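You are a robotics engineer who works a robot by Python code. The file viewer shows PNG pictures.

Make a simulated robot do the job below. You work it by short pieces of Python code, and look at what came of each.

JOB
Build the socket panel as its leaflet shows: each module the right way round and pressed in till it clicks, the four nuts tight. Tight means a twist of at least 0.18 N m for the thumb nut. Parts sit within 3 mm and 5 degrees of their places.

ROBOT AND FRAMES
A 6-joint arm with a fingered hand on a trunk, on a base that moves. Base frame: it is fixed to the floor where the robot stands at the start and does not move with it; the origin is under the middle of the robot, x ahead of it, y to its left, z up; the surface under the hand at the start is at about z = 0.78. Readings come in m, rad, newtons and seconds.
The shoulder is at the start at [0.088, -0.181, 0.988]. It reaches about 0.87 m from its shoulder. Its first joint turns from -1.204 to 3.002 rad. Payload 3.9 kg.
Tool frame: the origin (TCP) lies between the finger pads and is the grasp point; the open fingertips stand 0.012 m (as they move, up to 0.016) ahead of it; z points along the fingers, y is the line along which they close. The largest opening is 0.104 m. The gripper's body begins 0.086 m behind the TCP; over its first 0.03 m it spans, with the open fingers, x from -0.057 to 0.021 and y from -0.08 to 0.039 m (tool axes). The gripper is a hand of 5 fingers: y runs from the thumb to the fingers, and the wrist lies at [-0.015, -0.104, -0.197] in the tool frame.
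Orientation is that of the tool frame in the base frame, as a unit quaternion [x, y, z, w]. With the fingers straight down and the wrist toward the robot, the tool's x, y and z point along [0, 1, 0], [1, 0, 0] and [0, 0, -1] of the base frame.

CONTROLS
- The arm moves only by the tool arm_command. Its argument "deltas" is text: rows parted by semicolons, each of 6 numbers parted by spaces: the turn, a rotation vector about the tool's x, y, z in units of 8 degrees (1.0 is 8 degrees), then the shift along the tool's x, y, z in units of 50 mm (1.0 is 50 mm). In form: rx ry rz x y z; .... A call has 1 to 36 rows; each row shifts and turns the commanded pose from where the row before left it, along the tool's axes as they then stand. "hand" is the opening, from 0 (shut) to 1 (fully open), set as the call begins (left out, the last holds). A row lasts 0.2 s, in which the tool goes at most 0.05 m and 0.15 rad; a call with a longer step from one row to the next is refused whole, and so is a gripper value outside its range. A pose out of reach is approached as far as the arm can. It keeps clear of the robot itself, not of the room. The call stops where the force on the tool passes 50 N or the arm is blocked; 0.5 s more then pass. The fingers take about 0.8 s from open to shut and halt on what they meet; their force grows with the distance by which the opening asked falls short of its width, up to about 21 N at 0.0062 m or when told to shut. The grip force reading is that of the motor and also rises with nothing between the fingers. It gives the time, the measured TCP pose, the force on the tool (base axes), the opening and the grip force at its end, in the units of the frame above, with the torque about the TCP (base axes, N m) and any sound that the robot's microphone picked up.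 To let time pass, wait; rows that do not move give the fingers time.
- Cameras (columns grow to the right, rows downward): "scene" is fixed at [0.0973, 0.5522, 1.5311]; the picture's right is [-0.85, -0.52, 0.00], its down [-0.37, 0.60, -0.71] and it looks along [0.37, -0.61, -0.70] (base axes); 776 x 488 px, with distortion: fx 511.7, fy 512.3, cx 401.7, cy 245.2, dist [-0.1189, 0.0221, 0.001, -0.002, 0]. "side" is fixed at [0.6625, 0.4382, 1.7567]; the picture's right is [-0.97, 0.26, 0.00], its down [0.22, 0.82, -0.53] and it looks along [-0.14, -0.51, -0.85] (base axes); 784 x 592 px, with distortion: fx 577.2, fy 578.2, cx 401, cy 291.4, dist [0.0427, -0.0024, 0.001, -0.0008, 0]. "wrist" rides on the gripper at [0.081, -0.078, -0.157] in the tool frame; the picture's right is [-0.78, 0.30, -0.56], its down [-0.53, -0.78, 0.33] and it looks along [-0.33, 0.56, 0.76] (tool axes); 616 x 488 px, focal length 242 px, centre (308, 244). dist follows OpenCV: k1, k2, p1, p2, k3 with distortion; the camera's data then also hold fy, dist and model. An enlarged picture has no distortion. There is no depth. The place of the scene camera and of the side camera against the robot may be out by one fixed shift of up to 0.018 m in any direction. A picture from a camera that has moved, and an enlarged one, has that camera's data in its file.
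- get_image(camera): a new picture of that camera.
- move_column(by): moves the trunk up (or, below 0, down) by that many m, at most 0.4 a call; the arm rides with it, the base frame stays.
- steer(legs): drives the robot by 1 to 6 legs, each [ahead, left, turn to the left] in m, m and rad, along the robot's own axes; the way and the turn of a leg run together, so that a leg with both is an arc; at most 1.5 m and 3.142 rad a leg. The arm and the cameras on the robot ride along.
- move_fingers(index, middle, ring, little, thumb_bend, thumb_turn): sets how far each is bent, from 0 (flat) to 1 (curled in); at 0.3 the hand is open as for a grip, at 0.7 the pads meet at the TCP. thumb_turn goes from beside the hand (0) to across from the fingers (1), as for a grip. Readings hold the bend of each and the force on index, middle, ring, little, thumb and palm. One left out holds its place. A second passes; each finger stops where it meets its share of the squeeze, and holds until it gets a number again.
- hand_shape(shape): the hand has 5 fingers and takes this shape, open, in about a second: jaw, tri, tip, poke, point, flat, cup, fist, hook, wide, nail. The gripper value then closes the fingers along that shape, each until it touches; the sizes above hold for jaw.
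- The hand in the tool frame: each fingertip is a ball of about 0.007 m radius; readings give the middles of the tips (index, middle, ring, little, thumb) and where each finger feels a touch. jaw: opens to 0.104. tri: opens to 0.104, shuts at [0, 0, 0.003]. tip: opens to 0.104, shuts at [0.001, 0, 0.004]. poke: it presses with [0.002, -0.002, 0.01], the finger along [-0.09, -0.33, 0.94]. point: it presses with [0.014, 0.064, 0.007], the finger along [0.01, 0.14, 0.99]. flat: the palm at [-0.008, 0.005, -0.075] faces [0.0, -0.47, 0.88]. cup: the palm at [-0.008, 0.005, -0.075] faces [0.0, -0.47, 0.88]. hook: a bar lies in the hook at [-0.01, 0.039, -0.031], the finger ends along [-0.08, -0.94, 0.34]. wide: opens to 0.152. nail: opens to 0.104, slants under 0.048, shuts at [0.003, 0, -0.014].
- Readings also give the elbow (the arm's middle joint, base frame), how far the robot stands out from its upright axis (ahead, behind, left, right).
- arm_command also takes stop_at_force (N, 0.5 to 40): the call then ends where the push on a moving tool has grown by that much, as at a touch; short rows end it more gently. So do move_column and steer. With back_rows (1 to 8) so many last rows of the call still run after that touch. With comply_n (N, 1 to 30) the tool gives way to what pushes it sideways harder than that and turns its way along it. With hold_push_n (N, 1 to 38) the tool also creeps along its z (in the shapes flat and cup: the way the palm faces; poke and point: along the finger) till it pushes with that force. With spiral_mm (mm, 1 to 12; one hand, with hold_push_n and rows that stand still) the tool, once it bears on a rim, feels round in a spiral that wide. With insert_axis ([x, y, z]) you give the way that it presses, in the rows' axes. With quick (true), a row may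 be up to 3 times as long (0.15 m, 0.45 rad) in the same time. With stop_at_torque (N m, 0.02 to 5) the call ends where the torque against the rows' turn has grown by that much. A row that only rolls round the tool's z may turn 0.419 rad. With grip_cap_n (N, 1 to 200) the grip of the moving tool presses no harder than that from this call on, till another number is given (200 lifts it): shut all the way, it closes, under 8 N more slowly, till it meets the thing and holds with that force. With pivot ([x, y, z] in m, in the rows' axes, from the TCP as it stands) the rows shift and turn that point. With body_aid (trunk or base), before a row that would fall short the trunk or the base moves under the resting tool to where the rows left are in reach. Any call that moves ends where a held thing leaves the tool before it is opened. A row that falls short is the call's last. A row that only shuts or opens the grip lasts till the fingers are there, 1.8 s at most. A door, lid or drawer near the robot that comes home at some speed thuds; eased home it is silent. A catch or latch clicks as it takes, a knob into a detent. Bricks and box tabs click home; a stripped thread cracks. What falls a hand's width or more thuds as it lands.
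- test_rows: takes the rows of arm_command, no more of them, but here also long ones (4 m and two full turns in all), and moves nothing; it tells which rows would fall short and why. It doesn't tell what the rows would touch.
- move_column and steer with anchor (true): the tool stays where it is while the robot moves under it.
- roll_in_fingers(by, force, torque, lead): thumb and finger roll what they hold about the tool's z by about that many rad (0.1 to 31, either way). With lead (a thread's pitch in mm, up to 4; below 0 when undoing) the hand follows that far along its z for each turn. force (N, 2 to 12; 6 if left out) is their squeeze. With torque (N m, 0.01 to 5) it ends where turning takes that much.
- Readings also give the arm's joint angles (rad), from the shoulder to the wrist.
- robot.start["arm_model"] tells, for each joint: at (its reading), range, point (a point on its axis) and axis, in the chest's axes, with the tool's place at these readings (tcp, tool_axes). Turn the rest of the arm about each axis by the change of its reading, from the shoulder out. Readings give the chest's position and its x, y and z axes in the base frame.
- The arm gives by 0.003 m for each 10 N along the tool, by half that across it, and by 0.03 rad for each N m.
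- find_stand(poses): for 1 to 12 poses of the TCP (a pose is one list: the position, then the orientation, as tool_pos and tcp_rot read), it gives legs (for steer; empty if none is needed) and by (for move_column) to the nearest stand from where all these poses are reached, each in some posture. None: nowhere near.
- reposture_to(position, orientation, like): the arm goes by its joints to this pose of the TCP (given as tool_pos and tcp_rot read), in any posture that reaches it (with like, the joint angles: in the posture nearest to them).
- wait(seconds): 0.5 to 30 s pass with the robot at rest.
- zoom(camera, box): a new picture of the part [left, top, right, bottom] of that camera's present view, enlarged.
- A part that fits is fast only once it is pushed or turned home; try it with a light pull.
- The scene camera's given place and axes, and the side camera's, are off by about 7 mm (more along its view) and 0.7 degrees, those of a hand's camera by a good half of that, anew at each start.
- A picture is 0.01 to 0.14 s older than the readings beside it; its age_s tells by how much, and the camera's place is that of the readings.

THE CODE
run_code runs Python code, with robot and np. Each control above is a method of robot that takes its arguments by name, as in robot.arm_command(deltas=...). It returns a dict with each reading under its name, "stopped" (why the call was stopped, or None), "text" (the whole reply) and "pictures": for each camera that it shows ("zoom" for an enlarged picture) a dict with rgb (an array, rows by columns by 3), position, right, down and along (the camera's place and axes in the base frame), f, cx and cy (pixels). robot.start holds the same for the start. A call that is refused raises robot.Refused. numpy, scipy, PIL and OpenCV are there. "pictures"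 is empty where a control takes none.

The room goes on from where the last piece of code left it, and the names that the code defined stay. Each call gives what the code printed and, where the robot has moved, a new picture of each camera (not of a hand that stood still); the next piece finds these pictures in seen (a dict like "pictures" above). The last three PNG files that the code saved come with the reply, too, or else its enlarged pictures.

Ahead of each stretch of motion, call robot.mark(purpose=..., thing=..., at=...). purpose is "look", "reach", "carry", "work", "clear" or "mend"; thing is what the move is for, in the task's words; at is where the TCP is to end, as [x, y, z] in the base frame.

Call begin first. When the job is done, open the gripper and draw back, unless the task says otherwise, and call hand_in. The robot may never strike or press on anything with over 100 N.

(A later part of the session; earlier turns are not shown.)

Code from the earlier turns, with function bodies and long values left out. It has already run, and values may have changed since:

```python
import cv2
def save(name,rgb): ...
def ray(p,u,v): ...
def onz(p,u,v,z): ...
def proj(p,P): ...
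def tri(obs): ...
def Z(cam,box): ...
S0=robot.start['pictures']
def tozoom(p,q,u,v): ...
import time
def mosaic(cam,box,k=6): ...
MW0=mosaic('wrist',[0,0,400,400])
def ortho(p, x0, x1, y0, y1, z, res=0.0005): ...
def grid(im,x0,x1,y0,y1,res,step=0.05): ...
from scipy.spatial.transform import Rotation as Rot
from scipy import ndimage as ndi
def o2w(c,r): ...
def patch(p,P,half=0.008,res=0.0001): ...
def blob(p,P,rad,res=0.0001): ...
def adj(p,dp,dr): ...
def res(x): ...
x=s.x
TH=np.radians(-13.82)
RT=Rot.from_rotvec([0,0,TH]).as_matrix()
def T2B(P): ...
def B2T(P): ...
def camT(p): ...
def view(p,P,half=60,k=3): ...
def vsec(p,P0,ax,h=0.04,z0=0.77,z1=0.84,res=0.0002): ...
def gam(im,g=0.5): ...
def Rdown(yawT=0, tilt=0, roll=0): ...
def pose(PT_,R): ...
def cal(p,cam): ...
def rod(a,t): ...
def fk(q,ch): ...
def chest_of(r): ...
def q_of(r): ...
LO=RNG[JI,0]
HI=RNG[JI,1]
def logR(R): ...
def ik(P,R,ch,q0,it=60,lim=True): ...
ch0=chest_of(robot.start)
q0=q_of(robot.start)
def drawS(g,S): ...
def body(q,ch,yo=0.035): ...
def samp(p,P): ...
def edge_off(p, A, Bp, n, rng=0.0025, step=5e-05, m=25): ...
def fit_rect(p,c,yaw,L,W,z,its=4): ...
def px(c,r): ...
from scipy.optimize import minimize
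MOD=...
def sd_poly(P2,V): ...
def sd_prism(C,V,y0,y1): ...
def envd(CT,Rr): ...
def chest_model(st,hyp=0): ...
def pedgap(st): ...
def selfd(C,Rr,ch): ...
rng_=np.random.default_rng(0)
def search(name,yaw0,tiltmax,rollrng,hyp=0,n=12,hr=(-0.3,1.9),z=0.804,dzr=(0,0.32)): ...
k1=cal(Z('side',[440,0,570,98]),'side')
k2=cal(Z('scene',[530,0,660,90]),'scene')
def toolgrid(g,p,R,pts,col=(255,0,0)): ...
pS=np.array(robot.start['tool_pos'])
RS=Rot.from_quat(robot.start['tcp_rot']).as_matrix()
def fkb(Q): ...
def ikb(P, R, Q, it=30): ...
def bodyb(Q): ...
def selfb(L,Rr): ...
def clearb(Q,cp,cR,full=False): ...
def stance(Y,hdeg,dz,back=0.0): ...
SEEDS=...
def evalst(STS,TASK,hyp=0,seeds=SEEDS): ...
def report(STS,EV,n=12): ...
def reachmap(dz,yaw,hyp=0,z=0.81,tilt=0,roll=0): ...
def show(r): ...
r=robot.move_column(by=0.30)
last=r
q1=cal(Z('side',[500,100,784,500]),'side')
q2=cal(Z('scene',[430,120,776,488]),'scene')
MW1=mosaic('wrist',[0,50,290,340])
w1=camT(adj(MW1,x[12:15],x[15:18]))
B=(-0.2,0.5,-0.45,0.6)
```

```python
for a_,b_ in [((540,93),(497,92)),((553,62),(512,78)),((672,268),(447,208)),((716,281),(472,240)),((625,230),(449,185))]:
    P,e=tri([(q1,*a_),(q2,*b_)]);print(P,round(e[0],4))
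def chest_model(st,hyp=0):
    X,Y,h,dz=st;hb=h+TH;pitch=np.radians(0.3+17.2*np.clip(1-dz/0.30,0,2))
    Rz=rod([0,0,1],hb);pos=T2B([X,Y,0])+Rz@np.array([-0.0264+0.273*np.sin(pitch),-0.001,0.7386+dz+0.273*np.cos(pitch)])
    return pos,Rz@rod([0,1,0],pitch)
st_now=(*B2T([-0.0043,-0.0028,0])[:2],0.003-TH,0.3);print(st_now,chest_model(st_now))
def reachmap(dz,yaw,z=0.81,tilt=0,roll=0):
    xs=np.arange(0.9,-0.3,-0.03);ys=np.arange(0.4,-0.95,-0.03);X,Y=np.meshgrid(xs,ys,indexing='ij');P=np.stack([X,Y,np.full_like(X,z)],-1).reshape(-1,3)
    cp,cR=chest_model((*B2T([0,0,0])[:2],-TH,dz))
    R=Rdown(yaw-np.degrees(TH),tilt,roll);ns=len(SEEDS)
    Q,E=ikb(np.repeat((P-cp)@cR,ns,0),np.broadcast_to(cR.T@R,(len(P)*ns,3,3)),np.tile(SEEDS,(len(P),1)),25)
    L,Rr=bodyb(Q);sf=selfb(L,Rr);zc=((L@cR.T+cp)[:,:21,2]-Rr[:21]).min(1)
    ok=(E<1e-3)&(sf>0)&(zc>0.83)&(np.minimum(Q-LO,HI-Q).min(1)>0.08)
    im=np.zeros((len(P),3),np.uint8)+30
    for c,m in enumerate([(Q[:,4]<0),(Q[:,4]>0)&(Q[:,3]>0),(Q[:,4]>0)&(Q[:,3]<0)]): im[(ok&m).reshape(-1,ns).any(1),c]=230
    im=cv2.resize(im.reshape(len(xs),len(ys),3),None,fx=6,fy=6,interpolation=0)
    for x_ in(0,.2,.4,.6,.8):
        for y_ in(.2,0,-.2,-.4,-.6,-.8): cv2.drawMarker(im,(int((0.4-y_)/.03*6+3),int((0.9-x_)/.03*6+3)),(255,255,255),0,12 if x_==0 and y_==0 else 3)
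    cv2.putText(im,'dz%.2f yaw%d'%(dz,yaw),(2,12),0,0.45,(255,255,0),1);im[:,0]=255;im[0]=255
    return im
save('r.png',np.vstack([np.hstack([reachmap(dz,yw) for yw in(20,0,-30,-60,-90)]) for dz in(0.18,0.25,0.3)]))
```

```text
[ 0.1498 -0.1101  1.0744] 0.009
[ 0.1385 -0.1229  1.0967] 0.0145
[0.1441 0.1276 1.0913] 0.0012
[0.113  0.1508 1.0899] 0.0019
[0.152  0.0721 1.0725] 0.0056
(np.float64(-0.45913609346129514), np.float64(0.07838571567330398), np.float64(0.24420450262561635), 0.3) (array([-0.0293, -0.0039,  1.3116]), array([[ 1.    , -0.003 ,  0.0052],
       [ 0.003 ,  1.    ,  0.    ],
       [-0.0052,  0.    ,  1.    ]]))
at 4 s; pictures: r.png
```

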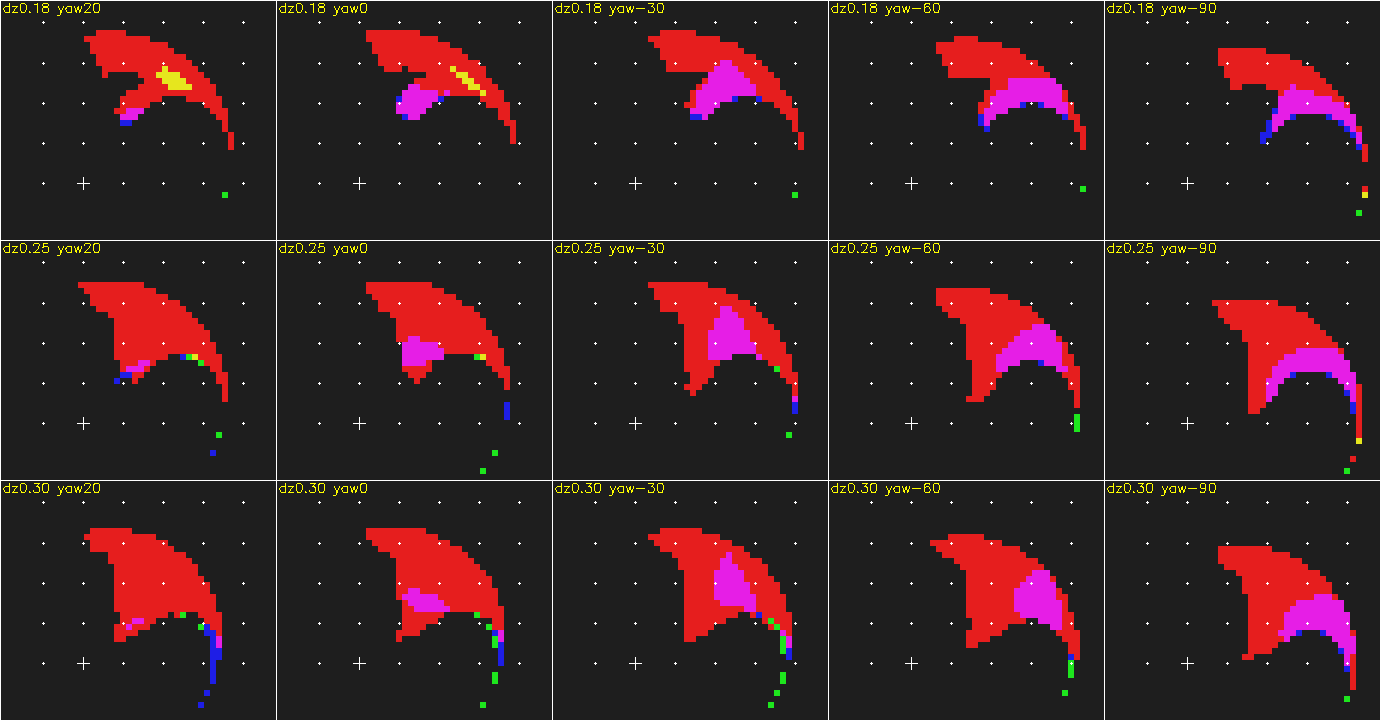

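```python
HANDS=[((-.015,-.058,-.135),.034),((-.004,-.035,-.112),.026),((-.029,-.035,-.112),.026),((0.004,-.008,-.098),.019),((-.038,-.008,-.098),.019),((-.017,-.008,-.098),.02),((0.009,.018,-.08),.015),((-.043,.015,-.078),.015),((-.017,.022,-.086),.016),
        ((0.086,-.087,-.169),.025),((0.05,-.085,-.168),.015),((0.003,-.035,-.07),.017),((0,-.035,-.04),.013),((.006,.038,-.042),.011),((-.045,.035,-.05),.011)]
HC=np.array([h[0] for h in HANDS]);HR=np.array([h[1] for h in HANDS])
C_,R_,_,_=body(q0,ch0);dd=pS-fk(q0,ch0)[0]-[0,0,0.003];S=list(zip(C_+dd,R_))
save('g1.png',drawS(k2,S));save('g2.png',drawS(k1,S))
PED=np.array([(0.175,0.07),(0.165,0.125),(0.135,0.152),(0.09,0.158),(-0.2,0.158),(-0.26,0.1)]);PED=np.vstack([PED,PED*[1,-1]])
HALL=np.vstack([HC,[(-.015,-.104,-.197),(-.015,-.088,-.175),(-.015,-.071,-.153)]]);HRA=np.r_[HR,.048,.043,.038]
def handclear(PT_,R):
    C=np.array(PT_)+HALL@R.T@RT;e=envd(C,HRA);e[3,11:15]+=0.025;return e
for nm in('sw2','green','red','purple'):
    m=MOD[nm]
    for yaw0 in(0,90,-90):
        best=[]
        for dy in(-20,-10,0,10,20):
            for tl in(-15,-8,0,8,15):
                for rl in range(-60,61,10):
                    if yaw0==0 and abs(tl)>8: continue
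                    e=handclear((m[0],m[1],0.804),Rdown(m[2]+yaw0+dy,tl,rl));best.append((min(e.min(),0.03)-0.0001*(abs(dy)*2+abs(tl)*2+abs(rl)*0.5),e.min(),dy,tl,rl))
        best.sort(reverse=True);print(nm,yaw0,[(round(b[1],3),)+b[2:] for b in best[:4]])
```

```text
sw2 0 [(np.float64(0.032), 0, 0, -40), (np.float64(0.039), -10, 0, -30), (np.float64(0.032), -10, 0, -40), (np.float64(0.029), 0, 8, -40)]
sw2 90 [(np.float64(0.013), -20, 15, 10), (np.float64(0.008), -20, 8, 10), (np.float64(0.005), -10, 8, 10), (np.float64(0.006), -10, 15, 10)]
sw2 -90 [(np.float64(0.03), -10, 0, 20), (np.float64(0.03), 0, -15, 20), (np.float64(0.031), -10, -8, 20), (np.float64(0.031), 20, -8, 0)]
green 0 [(np.float64(0.012), 10, 8, 30), (np.float64(0.011), 10, 8, 20), (np.float64(0.014), -20, 8, -50), (np.float64(0.009), 10, 0, 40)]
green 90 [(np.float64(0.007), 10, 0, -10), (np.float64(0.008), 20, 0, -20), (np.float64(0.007), 20, 8, -10), (np.float64(0.004), 0, 15, 0)]
green -90 [(np.float64(0.023), 20, -15, -20), (np.float64(0.015), 0, -15, 0), (np.float64(0.017), 10, -15, -10), (np.float64(0.012), 0, -8, 0)]
red 0 [(np.float64(-0.005), -10, 0, -20), (np.float64(-0.005), -20, 0, -10), (np.float64(-0.008), 0, 8, 0), (np.float64(-0.006), -10, 0, -30)]
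red 90 [(np.float64(0.007), 20, 0, -20), (np.float64(0.007), 10, 15, -10), (np.float64(0.003), 10, 8, -10), (np.float64(-0.004), 0, 0, -10)]
red -90 [(np.float64(0.012), -20, -15, 40), (np.float64(0.009), -10, -15, 30), (np.float64(0.009), -20, 8, 30), (np.float64(0.0), 0, 0, 20)]
purple 0 [(np.float64(0.009), 10, 0, 40), (np.float64(0.008), -20, 8, 0), (np.float64(0.004), 0, 8, 0), (np.float64(0.005), 0, 8, 40)]
purple 90 [(np.float64(0.032), 20, -8, -30), (np.float64(0.028), 20, 0, -20), (np.float64(0.027), 20, -8, -20), (np.float64(0.028), 20, -15, -30)]
purple -90 [(np.float64(0.012), -20, 8, 30), (np.float64(0.007), -10, 0, 30), (np.float64(0.011), -20, -8, 40), (np.float64(0.01), -20, 15, 30)]
at 4 s; pictures: g1.png, g2.png
```

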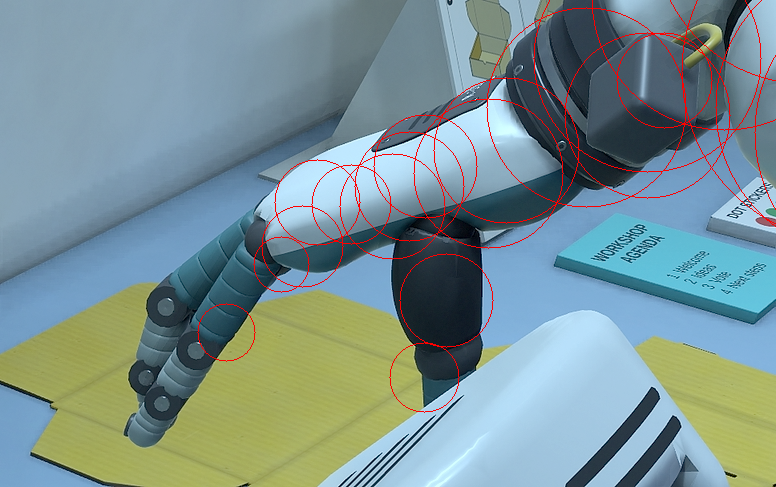

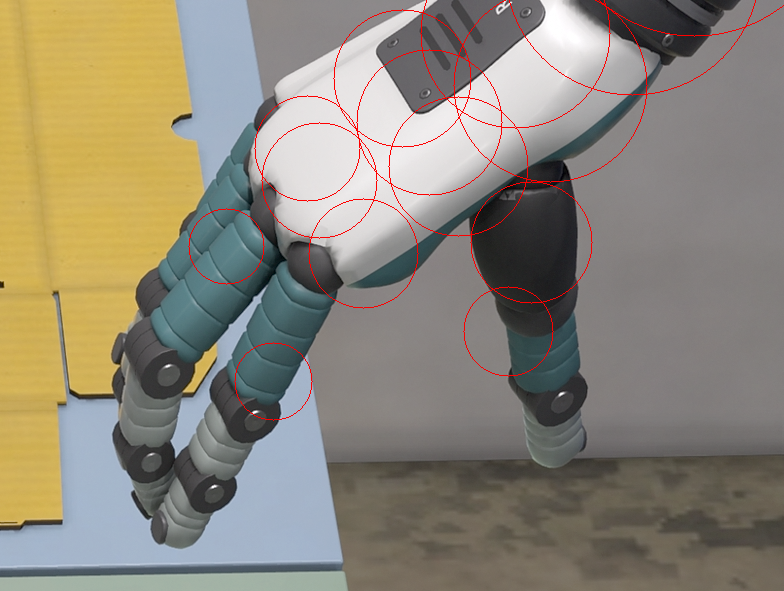

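```python
HC[9]=(0.082,-.081,-.161);HR[9]=.023;HC[10]=(0.048,-.081,-.161);HR[10]=.014
HALL=np.vstack([HC,[(-.015,-.104,-.197),(-.015,-.088,-.175),(-.015,-.071,-.153)]]);HRA=np.r_[HR,.048,.043,.038]
def search2(name,yaw0,n=20,dyr=15,tlr=15,rlr=45,offr=0.01,hr=(0.0,2.0),dzr=(0.15,0.31),q6=None,fix=None,want=0.025):
    m=MOD[name];out=[];u=np.array([np.cos(np.radians(m[2])),np.sin(np.radians(m[2])),0])
    if yaw0==0: offr=1e-4
    def tgt(v): return T2B(np.array([m[0],m[1],0.804])+u*v[13]),Rdown(m[2]+yaw0+np.degrees(v[14]),np.degrees(v[10]),np.degrees(v[11]))
    def eq(v):
        p,R,_,_=fk(v[4:10],chest_model(v[:4]));P,Rt=tgt(v);return np.r_[p-P,0.2*logR(R@Rt.T)]
    def ineq(v):
        ch=chest_model(v[:4]);C,Rr,p,R=body(v[4:10],ch);e=envd(B2T(C),Rr);e[3,-4:]+=0.04;e=e.min(0);e[:18]-=0.008
        return np.r_[e-v[12],pedgap(v[:4])-0.02,selfd(C,Rr,ch)-0.0]
    rd=np.radians
    bd=[(-0.6,-0.3),(-0.8,0.6),hr,dzr]+[(l+0.15,h-0.15) for l,h in zip(LO,HI)]+[(-rd(tlr),rd(tlr)),(-rd(rlr),rd(rlr)),(-0.2,want),(-offr,offr),(-rd(dyr),rd(dyr))]
    if q6==-1: bd[8]=(bd[8][0],-0.2)
    if fix is not None: bd[:4]=[(f-1e-5,f+1e-5) for f in fix]
    for t in range(n):
        v=np.array([rng_.uniform(*b) for b in bd]);v[12]=-0.05
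        if fix is None: v[0]=-0.37;v[1]=m[1]+rng_.uniform(-0.3,0.4)
        v[4:10],_=ik(*tgt(v),chest_model(v[:4]),v[4:10],25);v=np.clip(v,*np.array(bd).T)
        s=minimize(lambda v:-v[12]+0.006*v[11]**2+0.03*(v[10]**2+v[14]**2)+10*v[13]**2,v,method='SLSQP',bounds=bd,constraints=[dict(type='eq',fun=eq),dict(type='ineq',fun=ineq)],options=dict(maxiter=60,ftol=1e-6))
        if np.abs(eq(s.x)).max()<1e-3 and ineq(s.x).min()>-1e-3: out.append(s.x)
    out.sort(key=lambda v:-v[12]);return out
def pr(nm,yaw0,o,n=5):
    for v in o[:n]: print(nm,yaw0,'cl %.3f'%v[12],'st',v[:4].round(2),'q',v[4:10].round(2),'tilt/roll/dyaw',np.degrees(v[[10,11,14]]).round(),'off %.3f'%v[13])
t0=time.time();SOL={}
for nm,yaw0 in(('red',-90),('red',90),('purple',-90),('purple',90)):
    SOL[nm,yaw0]=search2(nm,yaw0,n=16);pr(nm,yaw0,SOL[nm,yaw0],8);print(time.time()-t0)
```

```text
red -90 cl 0.009 st [-0.35 -0.27  1.57  0.23] q [-1.    1.55  0.85 -1.43  1.05 -0.22] tilt/roll/dyaw [  9.  26. -15.] off -0.002
red -90 cl 0.009 st [-0.35 -0.25  1.57  0.24] q [-1.    1.5   0.85 -1.47  1.03 -0.23] tilt/roll/dyaw [  9.  26. -15.] off -0.002
red -90 cl 0.009 st [-0.35 -0.25  1.57  0.23] q [-1.    1.51  0.85 -1.46  1.03 -0.22] tilt/roll/dyaw [  9.  26. -15.] off -0.002
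red -90 cl -0.030 st [-0.39 -0.13  0.77  0.18] q [ 1.27  0.64  0.18  2.71  1.36 -1.36] tilt/roll/dyaw [-1.  8.  5.] off -0.003
red -90 cl -0.030 st [-0.39 -0.13  0.77  0.18] q [ 1.27  0.63  0.18  2.71  1.36 -1.36] tilt/roll/dyaw [-1.  8.  5.] off -0.003
red -90 cl -0.030 st [-0.35 -0.21  1.57  0.27] q [-1.    1.4   1.08  1.72 -0.93  2.84] tilt/roll/dyaw [ 15.   9. -13.] off -0.007
red -90 cl -0.031 st [-0.37  0.09  1.29  0.24] q [-0.49  1.19  0.48  1.37 -0.95  1.9 ] tilt/roll/dyaw [9. 8. 1.] off -0.002
red -90 cl -0.031 st [-0.41  0.09  1.23  0.15] q [-0.89  1.48  0.67  1.7  -0.93  2.04] tilt/roll/dyaw [ 2. 10.  1.] off -0.001
25.12612748146057
red 90 cl 0.011 st [-0.35 -0.38  1.57  0.26] q [-0.38  1.28  0.68  2.35 -0.79 -1.71] tilt/roll/dyaw [  7. -15.  12.] off 0.005
red 90 cl -0.030 st [-0.38 -0.39  1.24  0.22] q [ 0.66  0.99  0.18 -1.59  0.99  1.33] tilt/roll/dyaw [  2. -14.  -1.] off 0.001
red 90 cl -0.031 st [-0.37 -0.24  1.34  0.29] q [ 0.07  1.03  0.18 -1.17  0.87  1.17] tilt/roll/dyaw [ 12. -16.  -4.] off -0.003
red 90 cl -0.032 st [-0.35 -0.11  1.58  0.24] q [-0.98  0.98  0.37  0.13  1.04  0.83] tilt/roll/dyaw [  7. -13.  -3.] off -0.002
red 90 cl -0.033 st [-0.35 -0.41  1.54  0.31] q [ 0.    0.93  0.19 -0.69  0.73  0.89] tilt/roll/dyaw [ -2. -22.   1.] off -0.005
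red 90 cl -0.048 st [-0.37 -0.14  1.59  0.27] q [2.82 2.17 0.27 2.71 1.17 0.74] tilt/roll/dyaw [ 11. -19.  -4.] off -0.003
red 90 cl -0.055 st [-0.41 -0.29  2.    0.27] q [-1.    0.95  0.28 -2.71 -0.54 -2.26] tilt/roll/dyaw [  5. -35. -15.] off -0.010
red 90 cl -0.057 st [-0.42 -0.23  1.72  0.29] q [2.82 2.19 0.18 2.71 0.78 0.92] tilt/roll/dyaw [ 15. -28. -15.] off -0.010
48.240350008010864
purple -90 cl 0.013 st [-0.35 -0.38  1.57  0.24] q [-1.    1.52  0.85 -1.32  1.02 -0.2 ] tilt/roll/dyaw [15. 22. -9.] off -0.002
purple -90 cl -0.015 st [-0.36 -0.15  1.62  0.31] q [ 2.82  2.11  0.18  1.41  1.06 -1.04] tilt/roll/dyaw [  8.  16. -15.] off -0.005
purple -90 cl -0.022 st [-0.35 -0.06  1.57  0.27] q [-1.    1.09  0.57  2.   -0.95  2.33] tilt/roll/dyaw [ 15.   8. -15.] off -0.008
purple -90 cl -0.031 st [-0.36 -0.15  1.55  0.31] q [-0.31  1.01  0.26  1.16 -1.08  2.21] tilt/roll/dyaw [7. 8. 1.] off -0.001
purple -90 cl -0.031 st [-0.37 -0.18  1.25  0.28] q [ 0.45  0.97  0.18  0.51 -1.22  2.12] tilt/roll/dyaw [12.  7.  1.] off -0.002
purple -90 cl -0.031 st [-0.37 -0.19  1.3   0.29] q [ 0.4   0.97  0.18  0.54 -1.23  2.19] tilt/roll/dyaw [11.  7. -1.] off -0.003
purple -90 cl -0.031 st [-0.38 -0.36  1.14  0.15] q [ 1.27  0.84  0.18  2.71  1.7  -0.95] tilt/roll/dyaw [-8. 13. -3.] off -0.000
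purple -90 cl -0.032 st [-0.37 -0.15  1.72  0.27] q [ 2.82  2.13  0.18 -1.51 -0.95  1.72] tilt/roll/dyaw [15. 11.  6.] off -0.004
66.45122861862183
purple 90 cl 0.025 st [-0.39 -0.55  0.88  0.15] q [ 1.08  0.6   0.39 -2.02  0.95  1.5 ] tilt/roll/dyaw [ -7. -19.  10.] off -0.003
purple 90 cl 0.025 st [-0.39 -0.63  1.67  0.19] q [-0.5   1.23  0.61 -0.1   0.57  1.16] tilt/roll/dyaw [ -7. -19.  10.] off -0.003
purple 90 cl 0.025 st [-0.39 -0.55  0.86  0.16] q [ 1.16  0.57  0.2  -2.01  0.91  1.38] tilt/roll/dyaw [ -7. -19.  10.] off -0.003
purple 90 cl 0.025 st [-0.39 -0.53  0.96  0.18] q [ 0.97  0.68  0.3  -1.85  0.9   1.37] tilt/roll/dyaw [ -7. -19.  10.] off -0.004
purple 90 cl 0.025 st [-0.36 -0.56  1.41  0.19] q [-0.45  1.31  0.99 -0.35  0.4   1.3 ] tilt/roll/dyaw [ -7. -19.  10.] off -0.003
purple 90 cl 0.025 st [-0.38 -0.66  1.72  0.19] q [-0.65  1.27  0.73  0.13  0.46  1.08] tilt/roll/dyaw [ -7. -19.  10.] off -0.003
purple 90 cl 0.022 st [-0.35 -0.67  1.57  0.17] q [-0.73  1.57  0.94 -2.14 -0.34 -2.85] tilt/roll/dyaw [-15. -36.  15.] off 0.010
purple 90 cl 0.019 st [-0.35 -0.71  1.57  0.15] q [-0.66  1.57  1.   -1.57 -0.22  2.85] tilt/roll/dyaw [-15. -39.   9.] off 0.010
82.39285635948181
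at 4 s; pictures: none, as the robot has not moved
```

```python
g5=cal(Z('scene',[230,390,390,488]),'scene');g6=cal(Z('scene',[540,130,720,300]),'scene');g7=Z('wrist',[0,280,330,488])
for n,g in(('g5',g5),('g6',g6),('g7',g7)):
    im=gam(g['rgb'],0.55).copy()
    for (X,Y) in[(-0.139,0.523),(-0.139,0.483),(-0.099,0.523),(-0.139,-0.48),(-0.139,-0.52)]:
        a_,b_=proj(g,T2B([X,Y,0.0])),proj(g,T2B([X,Y,0.74]))
        cv2.line(im,tuple(map(int,a_)),tuple(map(int,b_)),(255,0,0),1)
    save(n+'.png',im)
```

```text
at 4 s; pictures: g5.png, g6.png, g7.png
```

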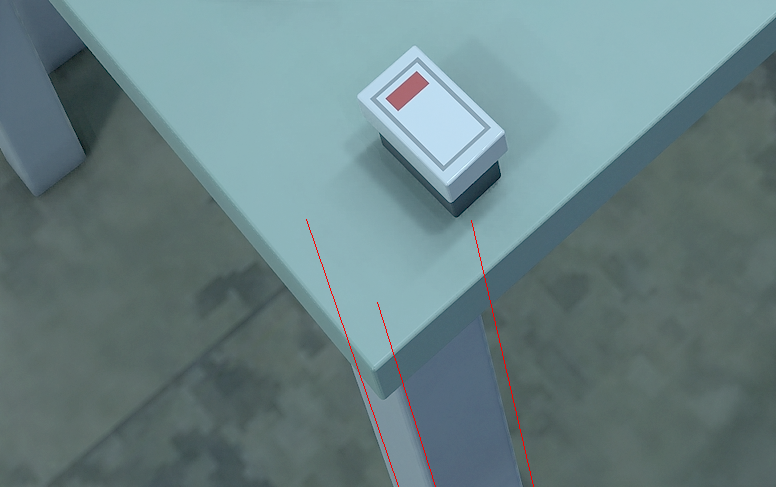

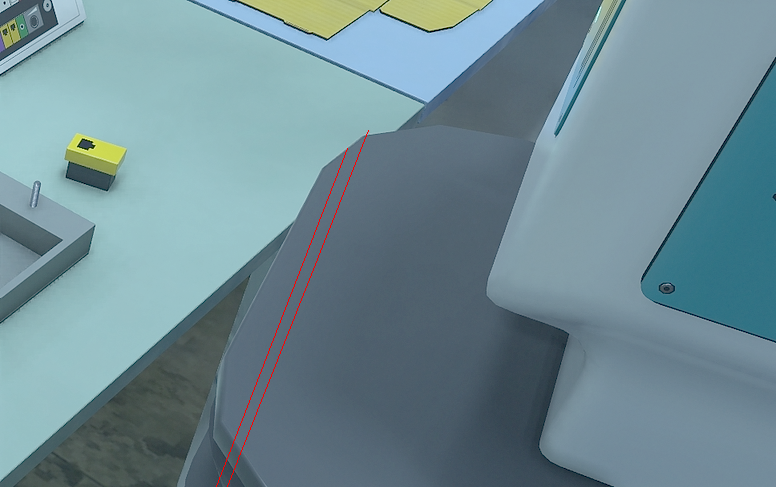

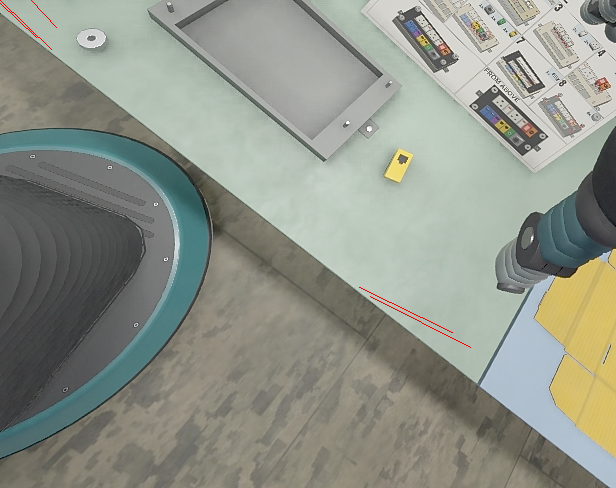

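```python
def boxd(X,Y,b): return np.hypot(max(b[0]-X,0,X-b[1]),max(b[2]-Y,0,Y-b[3]))
LEGS=[(-0.139,-0.097,-0.52,-0.478),(-0.16,0.47,-2,-0.54),(-0.139,-0.097,0.481,0.523)]
def basegap(st): return np.array([boxd(st[0],st[1],b)-0.284 for b in LEGS])
print([B2T(onz(cal(S0['side'],'side'),u,v,0)) for u,v in[(717,75),(783,160),(500,77)]])
def search2(name,yaw0,n=20,dyr=15,tlr=15,rlr=45,offr=0.01,hr=(0.0,2.1),dzr=(0.15,0.31),q6=None,fix=None,want=0.025,seed=None,armx=0.005,gap=0.015):
    m=MOD[name];out=[];u=np.array([np.cos(np.radians(m[2])),np.sin(np.radians(m[2])),0])
    if yaw0==0: offr=1e-4
    def tgt(v): return T2B(np.array([m[0],m[1],0.804])+u*v[13]),Rdown(m[2]+yaw0+np.degrees(v[14]),np.degrees(v[10]),np.degrees(v[11]))
    def eq(v):
        p,R,_,_=fk(v[4:10],chest_model(v[:4]));P,Rt=tgt(v);return np.r_[p-P,0.2*logR(R@Rt.T)]
    def ineq(v):
        ch=chest_model(v[:4]);C,Rr,p,R=body(v[4:10],ch);e=envd(B2T(C),Rr);e[3,-4:]+=0.04;e=e.min(0);e[:18]-=armx
        return np.r_[e-v[12],pedgap(v[:4])-gap,basegap(v)-gap,selfd(C,Rr,ch)-0.0]
    rd=np.radians
    bd=[(-0.6,-0.3),(-0.8,0.6),hr,dzr]+[(l+0.12,h-0.12) for l,h in zip(LO,HI)]+[(-rd(tlr),rd(tlr)),(-rd(rlr),rd(rlr)),(-0.2,want),(-offr,offr),(-rd(dyr),rd(dyr))]
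    if q6==-1: bd[8]=(bd[8][0],-0.2)
    if fix is not None: bd[:4]=[(f-1e-5,f+1e-5) for f in fix]
    for t in range(n):
        v=np.array([rng_.uniform(*b) for b in bd]);v[12]=-0.05
        if fix is None: v[0]=-0.345;v[1]=max(-0.27,m[1]+rng_.uniform(-0.2,0.1));v[2]=np.clip(rng_.uniform(1.2,1.7),*hr)
        v[4:7]=[rng_.uniform(-1,0.2),rng_.uniform(1.1,1.7),0.8]
        if seed is not None: v[10:12]=np.radians(seed[:2]);v[14]=np.radians(seed[2]);v[13]=0
        v[4:10],_=ik(*tgt(v),chest_model(v[:4]),v[4:10],25);v=np.clip(v,*np.array(bd).T)
        s=minimize(lambda v:-v[12]+0.006*v[11]**2+0.03*(v[10]**2+v[14]**2)+10*v[13]**2,v,method='SLSQP',bounds=bd,constraints=[dict(type='eq',fun=eq),dict(type='ineq',fun=ineq)],options=dict(maxiter=60,ftol=1e-6))
        if np.abs(eq(s.x)).max()<1e-3 and ineq(s.x).min()>-1e-3: out.append(s.x)
    out.sort(key=lambda v:-v[12]);return out
t0=time.time()
for nm,yaw0,sd in(('red',-90,(9,26,-15)),('red',90,(7,-15,12)),('purple',-90,(12,22,-10)),('purple',90,(-5,-19,10)),('green',90,(0,-10,10)),('green',-90,(-8,0,0))):
    SOL[nm,yaw0]=search2(nm,yaw0,n=14,seed=sd);pr(nm,yaw0,SOL[nm,yaw0],6);print(time.time()-t0)
```

```text
[array([-1.4166, -1.6066,  0.    ]), array([-1.5131, -1.0576,  0.    ]), array([-0.4172, -1.6337,  0.    ])]
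red -90 cl 0.009 st [-0.36 -0.25  1.37  0.19] q [-1.03  1.81  0.9  -1.31  1.06 -0.25] tilt/roll/dyaw [  8.  26. -15.] off -0.002
red -90 cl 0.009 st [-0.36 -0.26  1.44  0.2 ] q [-1.03  1.73  0.88 -1.35  1.06 -0.24] tilt/roll/dyaw [  8.  26. -15.] off -0.002
red -90 cl 0.009 st [-0.35 -0.26  1.52  0.21] q [-1.03  1.62  0.86 -1.39  1.05 -0.23] tilt/roll/dyaw [  8.  26. -15.] off -0.002
red -90 cl 0.009 st [-0.34 -0.24  1.55  0.24] q [-0.73  1.4   0.84 -1.76  1.17 -0.21] tilt/roll/dyaw [  8.  26. -15.] off -0.002
red -90 cl 0.009 st [-0.35 -0.23  1.46  0.21] q [-0.78  1.53  0.9  -1.67  1.16 -0.22] tilt/roll/dyaw [  8.  26. -15.] off -0.002
red -90 cl 0.009 st [-0.34 -0.24  1.56  0.24] q [-0.77  1.4   0.83 -1.73  1.15 -0.22] tilt/roll/dyaw [  8.  26. -15.] off -0.002
8.912164211273193
red 90 cl 0.011 st [-0.37 -0.29  1.26  0.16] q [-0.55  1.67  0.9   2.74 -0.83 -1.82] tilt/roll/dyaw [  8. -16.  14.] off 0.006
red 90 cl 0.011 st [-0.36 -0.27  1.38  0.23] q [-0.36  1.36  0.76  2.37 -0.87 -1.78] tilt/roll/dyaw [  7. -15.  12.] off 0.005
red 90 cl 0.011 st [-0.37 -0.28  1.36  0.2 ] q [-0.47  1.47  0.8   2.55 -0.85 -1.79] tilt/roll/dyaw [  7. -15.  12.] off 0.005
red 90 cl 0.011 st [-0.37 -0.29  1.37  0.18] q [-0.48  1.51  0.77  2.6  -0.88 -1.78] tilt/roll/dyaw [  8. -15.  12.] off 0.005
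red 90 cl 0.000 st [-0.35 -0.27  1.44  0.2 ] q [-1.03  1.44  0.69 -0.06  0.88  1.27] tilt/roll/dyaw [15. -4.  2.] off -0.004
red 90 cl 0.000 st [-0.35 -0.27  1.44  0.2 ] q [-1.03  1.44  0.69 -0.06  0.88  1.27] tilt/roll/dyaw [15. -4.  2.] off -0.004
21.132275342941284
purple -90 cl 0.014 st [-0.34 -0.26  1.57  0.27] q [-1.03  1.33  0.8  -1.48  0.96 -0.22] tilt/roll/dyaw [ 11.  25. -11.] off -0.001
purple -90 cl 0.014 st [-0.34 -0.26  1.57  0.27] q [-1.03  1.33  0.8  -1.48  0.96 -0.22] tilt/roll/dyaw [ 11.  25. -11.] off -0.001
purple -90 cl 0.014 st [-0.34 -0.26  1.57  0.27] q [-1.03  1.33  0.8  -1.48  0.96 -0.22] tilt/roll/dyaw [ 11.  25. -11.] off -0.001
purple -90 cl 0.014 st [-0.34 -0.26  1.57  0.27] q [-1.03  1.33  0.8  -1.48  0.96 -0.22] tilt/roll/dyaw [ 11.  25. -11.] off -0.001
purple -90 cl 0.014 st [-0.34 -0.26  1.57  0.27] q [-1.03  1.33  0.8  -1.48  0.96 -0.22] tilt/roll/dyaw [ 11.  25. -11.] off -0.001
purple -90 cl 0.014 st [-0.34 -0.26  1.54  0.27] q [-1.03  1.38  0.82 -1.46  0.97 -0.22] tilt/roll/dyaw [ 12.  25. -11.] off -0.001
32.43871355056763
purple 90 cl 0.025 st [-0.39 -0.31  0.92  0.15] q [ 0.27  1.11  0.78 -1.11  0.96  1.36] tilt/roll/dyaw [-10. -19.   8.] off -0.004
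purple 90 cl 0.025 st [-0.39 -0.31  0.92  0.15] q [ 0.27  1.11  0.78 -1.11  0.96  1.36] tilt/roll/dyaw [-10. -19.   8.] off -0.004
purple 90 cl 0.025 st [-0.39 -0.31  0.92  0.15] q [ 0.27  1.11  0.78 -1.11  0.96  1.36] tilt/roll/dyaw [-10. -19.   8.] off -0.004
purple 90 cl 0.015 st [-0.37 -0.29  1.21  0.19] q [-1.03  1.68  0.74 -2.74 -0.86 -2.13] tilt/roll/dyaw [ -2. -14.   9.] off 0.001
purple 90 cl 0.015 st [-0.37 -0.29  1.21  0.19] q [-1.03  1.68  0.74 -2.74 -0.86 -2.13] tilt/roll/dyaw [ -2. -14.   9.] off 0.001
purple 90 cl 0.015 st [-0.37 -0.29  1.21  0.19] q [-1.03  1.68  0.74 -2.74 -0.86 -2.13] tilt/roll/dyaw [ -2. -14.   9.] off 0.001
48.13775873184204
green 90 cl 0.013 st [-0.35 -0.26  1.45  0.24] q [-0.36  1.36  0.86  2.29 -0.99 -1.85] tilt/roll/dyaw [  9. -11.  15.] off 0.005
green 90 cl 0.013 st [-0.36 -0.28  1.49  0.2 ] q [-0.61  1.52  0.78  2.7  -1.   -1.99] tilt/roll/dyaw [  9. -11.  15.] off 0.005
green 90 cl 0.006 st [-0.34 -0.26  1.57  0.23] q [-1.03  1.38  0.73 -0.15  0.96  1.13] tilt/roll/dyaw [15. -1.  3.] off -0.001
green 90 cl 0.006 st [-0.34 -0.26  1.57  0.23] q [-1.03  1.38  0.73 -0.15  0.96  1.13] tilt/roll/dyaw [15. -1.  3.] off -0.001
green 90 cl 0.005 st [-0.37 -0.29  1.24  0.15] q [-1.03  1.97  0.77 -2.74 -1.01 -2.38] tilt/roll/dyaw [  2. -20.  15.] off 0.009
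green 90 cl 0.005 st [-0.37 -0.29  1.24  0.15] q [-1.03  1.97  0.77 -2.74 -1.02 -2.38] tilt/roll/dyaw [  2. -20.  15.] off 0.009
64.04796600341797
green -90 cl 0.025 st [-0.39  0.3   1.15  0.2 ] q [-0.03  1.1   0.15  0.55 -0.79  1.34] tilt/roll/dyaw [-14. -13.  15.] off -0.001
green -90 cl 0.025 st [-0.36  0.28  1.61  0.2 ] q [-0.87  0.85  0.23  1.39 -0.64  1.41] tilt/roll/dyaw [-14. -13.  15.] off -0.001
green -90 cl 0.025 st [-0.39  0.32  1.2   0.17] q [-0.33  1.15  0.24  0.87 -0.78  1.33] tilt/roll/dyaw [-14. -13.  15.] off -0.001
green -90 cl 0.025 st [-0.39  0.31  1.33  0.16] q [-0.58  1.12  0.21  1.19 -0.73  1.29] tilt/roll/dyaw [-14. -13.  15.] off -0.001
green -90 cl 0.019 st [-0.34 -0.16  1.57  0.25] q [-1.03  1.51  0.88 -1.5   1.09 -1.25] tilt/roll/dyaw [ -1. -11.  15.] off -0.005
green -90 cl 0.018 st [-0.34 -0.16  1.57  0.25] q [-1.03  1.5   0.87 -1.51  1.08 -1.25] tilt/roll/dyaw [ -2. -11.  15.] off -0.005
77.58446621894836
at 4 s; pictures: none, as the robot has not moved
```

```python
def stance(Y,hdeg,dz,back=0.0):
    h=np.radians(hdeg);X=-0.168-0.025-back-(PED[:,0]*np.cos(h)-PED[:,1]*np.sin(h)).max()
    while basegap((X,Y)).min()<0.02: X-=0.005
    return (X,Y,h,dz)
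TASK={}
for k in('sockA','sockB','sw1','orange','blue2','yel1','yel2','dim'): TASK[k]=((MOD[k][0],MOD[k][1],0.805),Rdown(MOD[k][2]))
TASK['blue1']=((*MOD['blue1'][:2],0.805),Rdown(MOD['blue1'][2],0,-20))
TASK['sw2']=((*MOD['sw2'][:2],0.805),Rdown(MOD['sw2'][2],0,-40))
TASK['carrier']=((0.112,0.348,0.795),Rdown());TASK['cover']=((0.3326,0.348,0.795),Rdown())
for k,v in dict(hFL=(.036,.09),hFR=(.036,-.09),hNL=(-.036,.09),hNR=(-.036,-.09)).items(): TASK[k]=((*v,0.825),Rdown())
TASK['hC']=((-0.03,0,0.85),Rdown())
STS=[stance(Y,h,dz,b) for Y in np.arange(-0.3,0.56,0.05) for h in(0,15,30,45,60,75,90) for dz in(0.24,0.3) for b in(0,0.06)]
SE=np.array([[0.3,0.6,1.4,0,-1.2,0],[0.3,1.2,1.4,1.2,-1.2,0.3],[-0.4,1.2,1.0,1.5,-0.8,0.5]])
t0=time.time();EV=evalst(STS,TASK,seeds=SE);print(time.time()-t0)
OK={k:(v[1]&(v[2]>0.008)&(v[3]>0.0)&(v[4]>0.1)&(v[0][...,4]<0)).any(1) for k,v in EV.items()}
sc=sum(v.astype(int) for v in OK.values())
for i in np.argsort(-sc)[:14]: print(np.round(STS[i],2),sc[i],[k for k in OK if not OK[k][i]])
for k in('carrier','cover','sw1','sw2','blue1','blue2'):
    print('--',k,OK[k].sum())
    for i in [i for i in np.argsort(-sc) if OK[k][i]][:5]: print(np.round(STS[i],2),sc[i],[k for k in OK if OK[k][i]])
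```

```text
7.848663330078125
[-0.35 -0.2   1.57  0.3 ] 13 ['sw1', 'yel2', 'dim', 'cover']
[-0.35 -0.15  1.57  0.3 ] 13 ['sw1', 'yel2', 'dim', 'cover']
[-0.41 -0.1   1.57  0.3 ] 13 ['yel2', 'cover', 'hFR', 'hNR']
[-0.35 -0.25  1.57  0.24] 12 ['sw1', 'blue2', 'yel2', 'cover', 'hNR']
[-0.41 -0.2   1.57  0.24] 12 ['sw1', 'yel2', 'cover', 'hFR', 'hNR']
[-0.41 -0.15  1.57  0.3 ] 12 ['sw1', 'yel2', 'sw2', 'cover', 'hFR']
[-0.35 -0.05  1.57  0.3 ] 12 ['yel2', 'dim', 'blue1', 'hFR', 'hNR']
[-0.41 -0.05  1.57  0.3 ] 12 ['yel2', 'cover', 'hFR', 'hNR', 'hC']
[-0.35 -0.1   1.57  0.3 ] 11 ['sw1', 'yel2', 'dim', 'cover', 'hFR', 'hNR']
[-0.43 -0.1   1.31  0.24] 11 ['yel2', 'dim', 'cover', 'hFR', 'hNR', 'hC']
[-0.43 -0.1   1.31  0.3 ] 11 ['sw1', 'yel2', 'dim', 'sw2', 'cover', 'hFR']
[-0.37 -0.1   1.31  0.3 ] 11 ['sw1', 'yel2', 'dim', 'cover', 'hNL', 'hC']
[-0.45 -0.05  1.05  0.3 ] 11 ['sw1', 'yel1', 'yel2', 'dim', 'sw2', 'cover']
[-0.43 -0.2   1.31  0.24] 11 ['sw1', 'blue2', 'yel2', 'sw2', 'carrier', 'cover']
-- carrier 195
[-0.35 -0.2   1.57  0.3 ] 13 ['sockA', 'sockB', 'orange', 'blue2', 'yel1', 'blue1', 'sw2', 'carrier', 'hFL', 'hFR', 'hNL', 'hNR', 'hC']
[-0.35 -0.15  1.57  0.3 ] 13 ['sockA', 'sockB', 'orange', 'blue2', 'yel1', 'blue1', 'sw2', 'carrier', 'hFL', 'hFR', 'hNL', 'hNR', 'hC']
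[-0.41 -0.1   1.57  0.3 ] 13 ['sockA', 'sockB', 'sw1', 'orange', 'blue2', 'yel1', 'dim', 'blue1', 'sw2', 'carrier', 'hFL', 'hNL', 'hC']
[-0.35 -0.25  1.57  0.24] 12 ['sockA', 'sockB', 'orange', 'yel1', 'dim', 'blue1', 'sw2', 'carrier', 'hFL', 'hFR', 'hNL', 'hC']
[-0.41 -0.2   1.57  0.24] 12 ['sockA', 'sockB', 'orange', 'blue2', 'yel1', 'dim', 'blue1', 'sw2', 'carrier', 'hFL', 'hNL', 'hC']
-- cover 128
[-0.35 -0.05  1.57  0.3 ] 12 ['sockA', 'sockB', 'sw1', 'orange', 'blue2', 'yel1', 'sw2', 'carrier', 'cover', 'hFL', 'hNL', 'hC']
[-0.4   0.2   0.79  0.3 ] 10 ['sockA', 'sockB', 'orange', 'yel1', 'blue1', 'sw2', 'carrier', 'cover', 'hFL', 'hNL']
[-0.37 -0.05  1.31  0.24] 10 ['sockA', 'sockB', 'orange', 'blue2', 'yel1', 'blue1', 'sw2', 'carrier', 'cover', 'hFL']
[-0.39  0.15  1.05  0.3 ] 10 ['sockA', 'sockB', 'orange', 'yel1', 'blue1', 'sw2', 'carrier', 'cover', 'hFL', 'hNL']
[-0.37  0.05  1.31  0.3 ] 10 ['sockA', 'sockB', 'orange', 'yel1', 'blue1', 'sw2', 'carrier', 'cover', 'hFL', 'hNL']
-- sw1 25
[-0.41 -0.1   1.57  0.3 ] 13 ['sockA', 'sockB', 'sw1', 'orange', 'blue2', 'yel1', 'dim', 'blue1', 'sw2', 'carrier', 'hFL', 'hNL', 'hC']
[-0.35 -0.05  1.57  0.3 ] 12 ['sockA', 'sockB', 'sw1', 'orange', 'blue2', 'yel1', 'sw2', 'carrier', 'cover', 'hFL', 'hNL', 'hC']
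[-0.41 -0.05  1.57  0.3 ] 12 ['sockA', 'sockB', 'sw1', 'orange', 'blue2', 'yel1', 'dim', 'blue1', 'sw2', 'carrier', 'hFL', 'hNL']
[-0.43 -0.1   1.31  0.24] 11 ['sockA', 'sockB', 'sw1', 'orange', 'blue2', 'yel1', 'blue1', 'sw2', 'carrier', 'hFL', 'hNL']
[-0.43 -0.05  1.31  0.3 ] 11 ['sockA', 'sockB', 'sw1', 'orange', 'blue2', 'yel1', 'blue1', 'carrier', 'hFL', 'hNL', 'hC']
-- sw2 93
[-0.35 -0.2   1.57  0.3 ] 13 ['sockA', 'sockB', 'orange', 'blue2', 'yel1', 'blue1', 'sw2', 'carrier', 'hFL', 'hFR', 'hNL', 'hNR', 'hC']
[-0.35 -0.15  1.57  0.3 ] 13 ['sockA', 'sockB', 'orange', 'blue2', 'yel1', 'blue1', 'sw2', 'carrier', 'hFL', 'hFR', 'hNL', 'hNR', 'hC']
[-0.41 -0.1   1.57  0.3 ] 13 ['sockA', 'sockB', 'sw1', 'orange', 'blue2', 'yel1', 'dim', 'blue1', 'sw2', 'carrier', 'hFL', 'hNL', 'hC']
[-0.35 -0.25  1.57  0.24] 12 ['sockA', 'sockB', 'orange', 'yel1', 'dim', 'blue1', 'sw2', 'carrier', 'hFL', 'hFR', 'hNL', 'hC']
[-0.41 -0.2   1.57  0.24] 12 ['sockA', 'sockB', 'orange', 'blue2', 'yel1', 'dim', 'blue1', 'sw2', 'carrier', 'hFL', 'hNL', 'hC']
-- blue1 234
[-0.35 -0.2   1.57  0.3 ] 13 ['sockA', 'sockB', 'orange', 'blue2', 'yel1', 'blue1', 'sw2', 'carrier', 'hFL', 'hFR', 'hNL', 'hNR', 'hC']
[-0.35 -0.15  1.57  0.3 ] 13 ['sockA', 'sockB', 'orange', 'blue2', 'yel1', 'blue1', 'sw2', 'carrier', 'hFL', 'hFR', 'hNL', 'hNR', 'hC']
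[-0.41 -0.1   1.57  0.3 ] 13 ['sockA', 'sockB', 'sw1', 'orange', 'blue2', 'yel1', 'dim', 'blue1', 'sw2', 'carrier', 'hFL', 'hNL', 'hC']
[-0.35 -0.25  1.57  0.24] 12 ['sockA', 'sockB', 'orange', 'yel1', 'dim', 'blue1', 'sw2', 'carrier', 'hFL', 'hFR', 'hNL', 'hC']
[-0.41 -0.2   1.57  0.24] 12 ['sockA', 'sockB', 'orange', 'blue2', 'yel1', 'dim', 'blue1', 'sw2', 'carrier', 'hFL', 'hNL', 'hC']
-- blue2 127
[-0.35 -0.2   1.57  0.3 ] 13 ['sockA', 'sockB', 'orange', 'blue2', 'yel1', 'blue1', 'sw2', 'carrier', 'hFL', 'hFR', 'hNL', 'hNR', 'hC']
[-0.35 -0.15  1.57  0.3 ] 13 ['sockA', 'sockB', 'orange', 'blue2', 'yel1', 'blue1', 'sw2', 'carrier', 'hFL', 'hFR', 'hNL', 'hNR', 'hC']
[-0.41 -0.1   1.57  0.3 ] 13 ['sockA', 'sockB', 'sw1', 'orange', 'blue2', 'yel1', 'dim', 'blue1', 'sw2', 'carrier', 'hFL', 'hNL', 'hC']
[-0.41 -0.2   1.57  0.24] 12 ['sockA', 'sockB', 'orange', 'blue2', 'yel1', 'dim', 'blue1', 'sw2', 'carrier', 'hFL', 'hNL', 'hC']
[-0.41 -0.15  1.57  0.3 ] 12 ['sockA', 'sockB', 'orange', 'blue2', 'yel1', 'dim', 'blue1', 'carrier', 'hFL', 'hNL', 'hNR', 'hC']
at 4 s; pictures: none, as the robot has not moved
```

```python
for nm,a_,b_ in [('MCP',(313,267),(258,238)),('PIP',(255,420),(197,351)),('DIP',(213,493),(162,404)),('tip',(186,527),(147,431)),('mPIP',(168,374),(163,307)),('mDIP',(150,462),(141,378))]:
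    P,e=tri([(k1,*a_),(k2,*b_)]);print(nm,RS.T@(P-pS),round(e[0],4))
def Rq(r): return Rot.from_quat(r['tcp_rot']).as_matrix()
def cur(): return np.array(last['tool_pos']),Rq(last)
def mkrows(p,R,poses):
    rows=[]
    for p1,R1 in poses:
        rows.append(np.r_[logR(R.T@R1)/np.radians(8),R.T@(p1-p)/0.05]);p,R=p1,R1
    return rows
def fmt(rows): return '; '.join(' '.join('%.5f'%v for v in r_) for r_ in rows)
def spline(way,vmax=0.04,wmax=0.12,blend=0.03,vend=0.008,acc=0.012):
    # way: list of (p,R) in base frame; rounded corners, eased ends; returns poses one per row
    D=[];
    for (a,Ra),(b,Rb) in zip(way[:-1],way[1:]):
        w=logR(Ra.T@Rb);L=max(np.linalg.norm(b-a),np.linalg.norm(w)*vmax/wmax);n=max(1,int(round(L/0.001)))
        D+=[np.r_[a+(b-a)*t,logR(way[0][1].T@Ra@Rot.from_rotvec(w*t).as_matrix())] for t in np.arange(n)/n]
    D.append(np.r_[way[-1][0],logR(way[0][1].T@way[-1][1])]);D=np.array(D);k=int(blend/0.001)
    if k>1 and len(way)>2:
        k=min(k,len(D)-1);Pd=np.vstack([2*D[0]-D[k:0:-1],D,2*D[-1]-D[-2:-k-2:-1]]);D=ndi.uniform_filter1d(Pd,k|1,axis=0)[k:k+len(D)]
    ds=np.maximum(np.linalg.norm(np.diff(D[:,:3],axis=0),axis=1),np.linalg.norm(np.diff(D[:,3:],axis=0),axis=1)*vmax/wmax);s=np.r_[0,np.cumsum(ds+1e-9)];L=s[-1]
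    v=np.minimum(vmax,np.minimum(np.sqrt(0.01**2+2*acc*s),np.sqrt(vend**2+2*acc*0.6*(L-s))));T=np.r_[0,np.cumsum(np.diff(s)/(0.5*(v[1:]+v[:-1])))];n=max(1,int(np.ceil(T[-1])))
    out=np.stack([np.interp(np.arange(1,n+1)/n*T[-1],T,D[:,i]) for i in range(6)],1)
    return [(o[:3],way[0][1]@Rot.from_rotvec(o[3:]).as_matrix()) for o in out]
def simulate(poses,q=None,ch=None,verbose=True):
    ch=chest_of(last) if ch is None else ch
    if q is None: q=q_of(last)
    Q=[];E=[]
    for p,R in poses:
        q,e=ik(p,R,ch,q,40);Q.append(q);E.append(e)
    Q=np.array(Q);e=clearb(Q,ch[0],ch[1],True);sf=selfb(*bodyb(Q))
    if verbose: print('rows',len(Q),'ikerr %.4f'%max(E),'clear board/wedge/wall/table',e.min((1,2)).round(3),'self %.3f'%sf.min(),'jmargin %.2f'%np.minimum(Q-LO,HI-Q).min(),'maxdq %.2f'%(np.abs(np.diff(Q,axis=0)).max() if len(Q)>1 else 0),'|q6|min %.2f'%np.abs(Q[:,4]).min(),'qend',Q[-1].round(2))
    return Q,e
LOG=[]
def arm(rows,**kw):
    global last
    r=robot.arm_command(deltas=fmt(rows),**kw);last=r;LOG.append(r);show(r)
    for k in r:
        if k not in robot.start and k!='pictures': print('  ',k,':',r[k])
    return r
def go(way,dry=False,sp={},**kw):
    p,R=cur();poses=spline([(p,R)]+[(T2B(a),b) for a,b in way],**sp);simulate(poses);rows=mkrows(p,R,poses)
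    if dry:
        print(robot.test_rows(deltas=fmt(rows[:36]))['text'][:400]);return
    assert len(rows)<=36,len(rows)
    r=arm(rows,**kw);p1,R1=cur();print('   err mm',(B2T(p1)-way[-1][0])*1000,'deg',np.degrees(logR(R1@way[-1][1].T)@RT));return r
def st_of(r):
    a=r['robot x, y, heading'];return np.array([*B2T([a[0],a[1],0])[:2],a[2]-TH,-r['trunk travel left (down, up)'][0]-0.115])
def arcleg(s0,s1):
    th=s1[2]-s0[2];d=rod([0,0,1],-s0[2]-th/2)[:2,:2]@(np.array(s1[:2])-s0[:2]);k=1 if abs(th)<1e-6 else (th/2)/np.sin(th/2)
    return [float(d[0]*k),float(d[1]*k),float(th)]
SA=(-0.36,-0.16,np.pi/2,0.3);print(arcleg(st_of(last),SA))
chA=chest_model(SA)
for P in[(0.112,0.35,0.9),(0.112,0.35,0.795),(0.112,0.35,0.86),(-0.03,0,0.86),(-0.03,0,0.81),(0.036,-0.09,0.82),(-0.036,-0.08,0.82),(-0.036,0.09,0.82)]:
    q,e=ik(T2B(P),Rdown(),chA,SE[0]);print(P,q.round(2),round(e,4),clearb(q[None],*chA))
qg,_=ik(T2B((0.10,0.33,0.93)),Rdown(),chA,SE[0]);Q=q_of(last)+np.linspace(0,1,25)[:,None]*(qg-q_of(last))
cl,sf=clearb(Q,*chA);print(cl.round(2),sf.round(2));print(B2T(fkb(Q)[0]@chA[1].T+chA[0])[::3])
```

```text
MCP [ 0.0117  0.0335 -0.0774] 0.0
PIP [ 0.0135  0.0453 -0.0331] 0.0
DIP [ 0.0113  0.0543 -0.009 ] 0.0
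tip [0.006  0.0591 0.0055] 0.0
mPIP [-0.0041  0.0657 -0.0391] 0.0004
mDIP [-0.0045  0.0683 -0.0102] 0.0005
[-0.13659862105341278, -0.24227255572448278, 1.3265918241692802]
(0.112, 0.35, 0.9) [ 0.55  0.29  1.11 -0.39 -1.58  1.41] 0.0 (array([0.145]), array([0.1102]))
(0.112, 0.35, 0.795) [ 0.59  0.24  0.71 -0.46 -1.25  1.58] 0.0 (array([0.04]), array([0.1054]))
(0.112, 0.35, 0.86) [ 0.54  0.27  1.   -0.41 -1.47  1.46] 0.0 (array([0.105]), array([0.1067]))
(-0.03, 0, 0.86) [-0.62 -0.02  2.27 -0.66 -1.62  1.51] 0.0 (array([0.105]), array([0.0233]))
(-0.03, 0, 0.81) [-0.62 -0.02  2.11 -0.66 -1.49  1.62] 0.0 (array([0.055]), array([0.0242]))
(0.036, -0.09, 0.82) [-1.02  0.4   2.22 -0.41 -1.4   2.02] 0.0 (array([0.065]), array([0.118]))
(-0.036, -0.08, 0.82) [-0.9  -0.05  2.22 -0.7  -1.35  1.7 ] 0.0 (array([0.065]), array([0.0235]))
(-0.036, 0.09, 0.82) [-0.33 -0.04  1.97 -0.68 -1.61  1.52] 0.0 (array([0.065]), array([0.0196]))
[0.29 0.28 0.28 0.27 0.27 0.27 0.26 0.24 0.23 0.21 0.2  0.19 0.18 0.18 0.18 0.18 0.18 0.18 0.18 0.19 0.2  0.2  0.19 0.18 0.17] [0.17 0.19 0.21 0.23 0.24 0.25 0.25 0.25 0.25 0.25 0.24 0.24 0.23 0.23 0.22 0.21 0.2  0.19 0.18 0.17 0.16 0.15 0.13 0.12 0.11]
[[-0.0084  0.1203  1.3949]
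 [ 0.041   0.1833  1.4079]
 [ 0.0938  0.2414  1.3978]
 [ 0.1441  0.2917  1.3594]
 [ 0.1829  0.3307  1.2929]
 [ 0.2014  0.3548  1.2044]
 [ 0.1938  0.3618  1.1055]
 [ 0.159   0.3522  1.0099]
 [ 0.1     0.33    0.93  ]]
at 4 s; pictures: none, as the robot has not moved
```

```python
robot.mark(purpose='reach',thing='carrier plate',at=list(map(float,T2B((0.112,0.3505,0.793)))))
r=robot.steer(legs=[arcleg(st_of(last),SA)]);last=r;print(r['text']);print(st_of(r),pedgap(st_of(r)).min())
```

```text
time_s: 8.3
tool_pos: [0.4489, -0.0753, 1.391]
tcp_rot: [0.123, 0.992, 0.001, 0.002]
wrist_force: [0.6, 0.9, 0.1]
torque: [-0.02, 0.0, -0.03]
width: 0.1038
finger_force: 0.0
shape: jaw
bend: [0.3, 0.3, 0.3, 0.3, 0.3, 0.97]
finger forces: [0.0, 0.0, 0.0, 0.1, 0.1, 0.1]
fingertips: [[0.0063, 0.0577, 0.0026], [-0.0106, 0.059, 0.0036], [-0.0273, 0.0592, 0.0], [-0.0432, 0.057, -0.0196], [-0.0006, -0.0592, 0.0016]]
joint angles: [0.829, 2.079, 0.0, 2.281, 2.075, -1.393, 0.614]
elbow: [0.4679, -0.4558, 1.4415]
trunk travel left (down, up): [-0.414, 0.044]
robot x, y, heading: [0.0316, -0.2584, 1.32]
stands out: [0.353, 0.318, 0.284, 0.555]
chest position: [0.0307, -0.285, 1.3107]
chest axes: [[0.2468, 0.969, -0.0051], [-0.9691, 0.2468, 0.0029], [0.0041, 0.0043, 1.0]]
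[-0.3632 -0.1612  1.5612  0.299 ] 0.03636358752311897
at 8 s; pictures: scene, wrist, side
```

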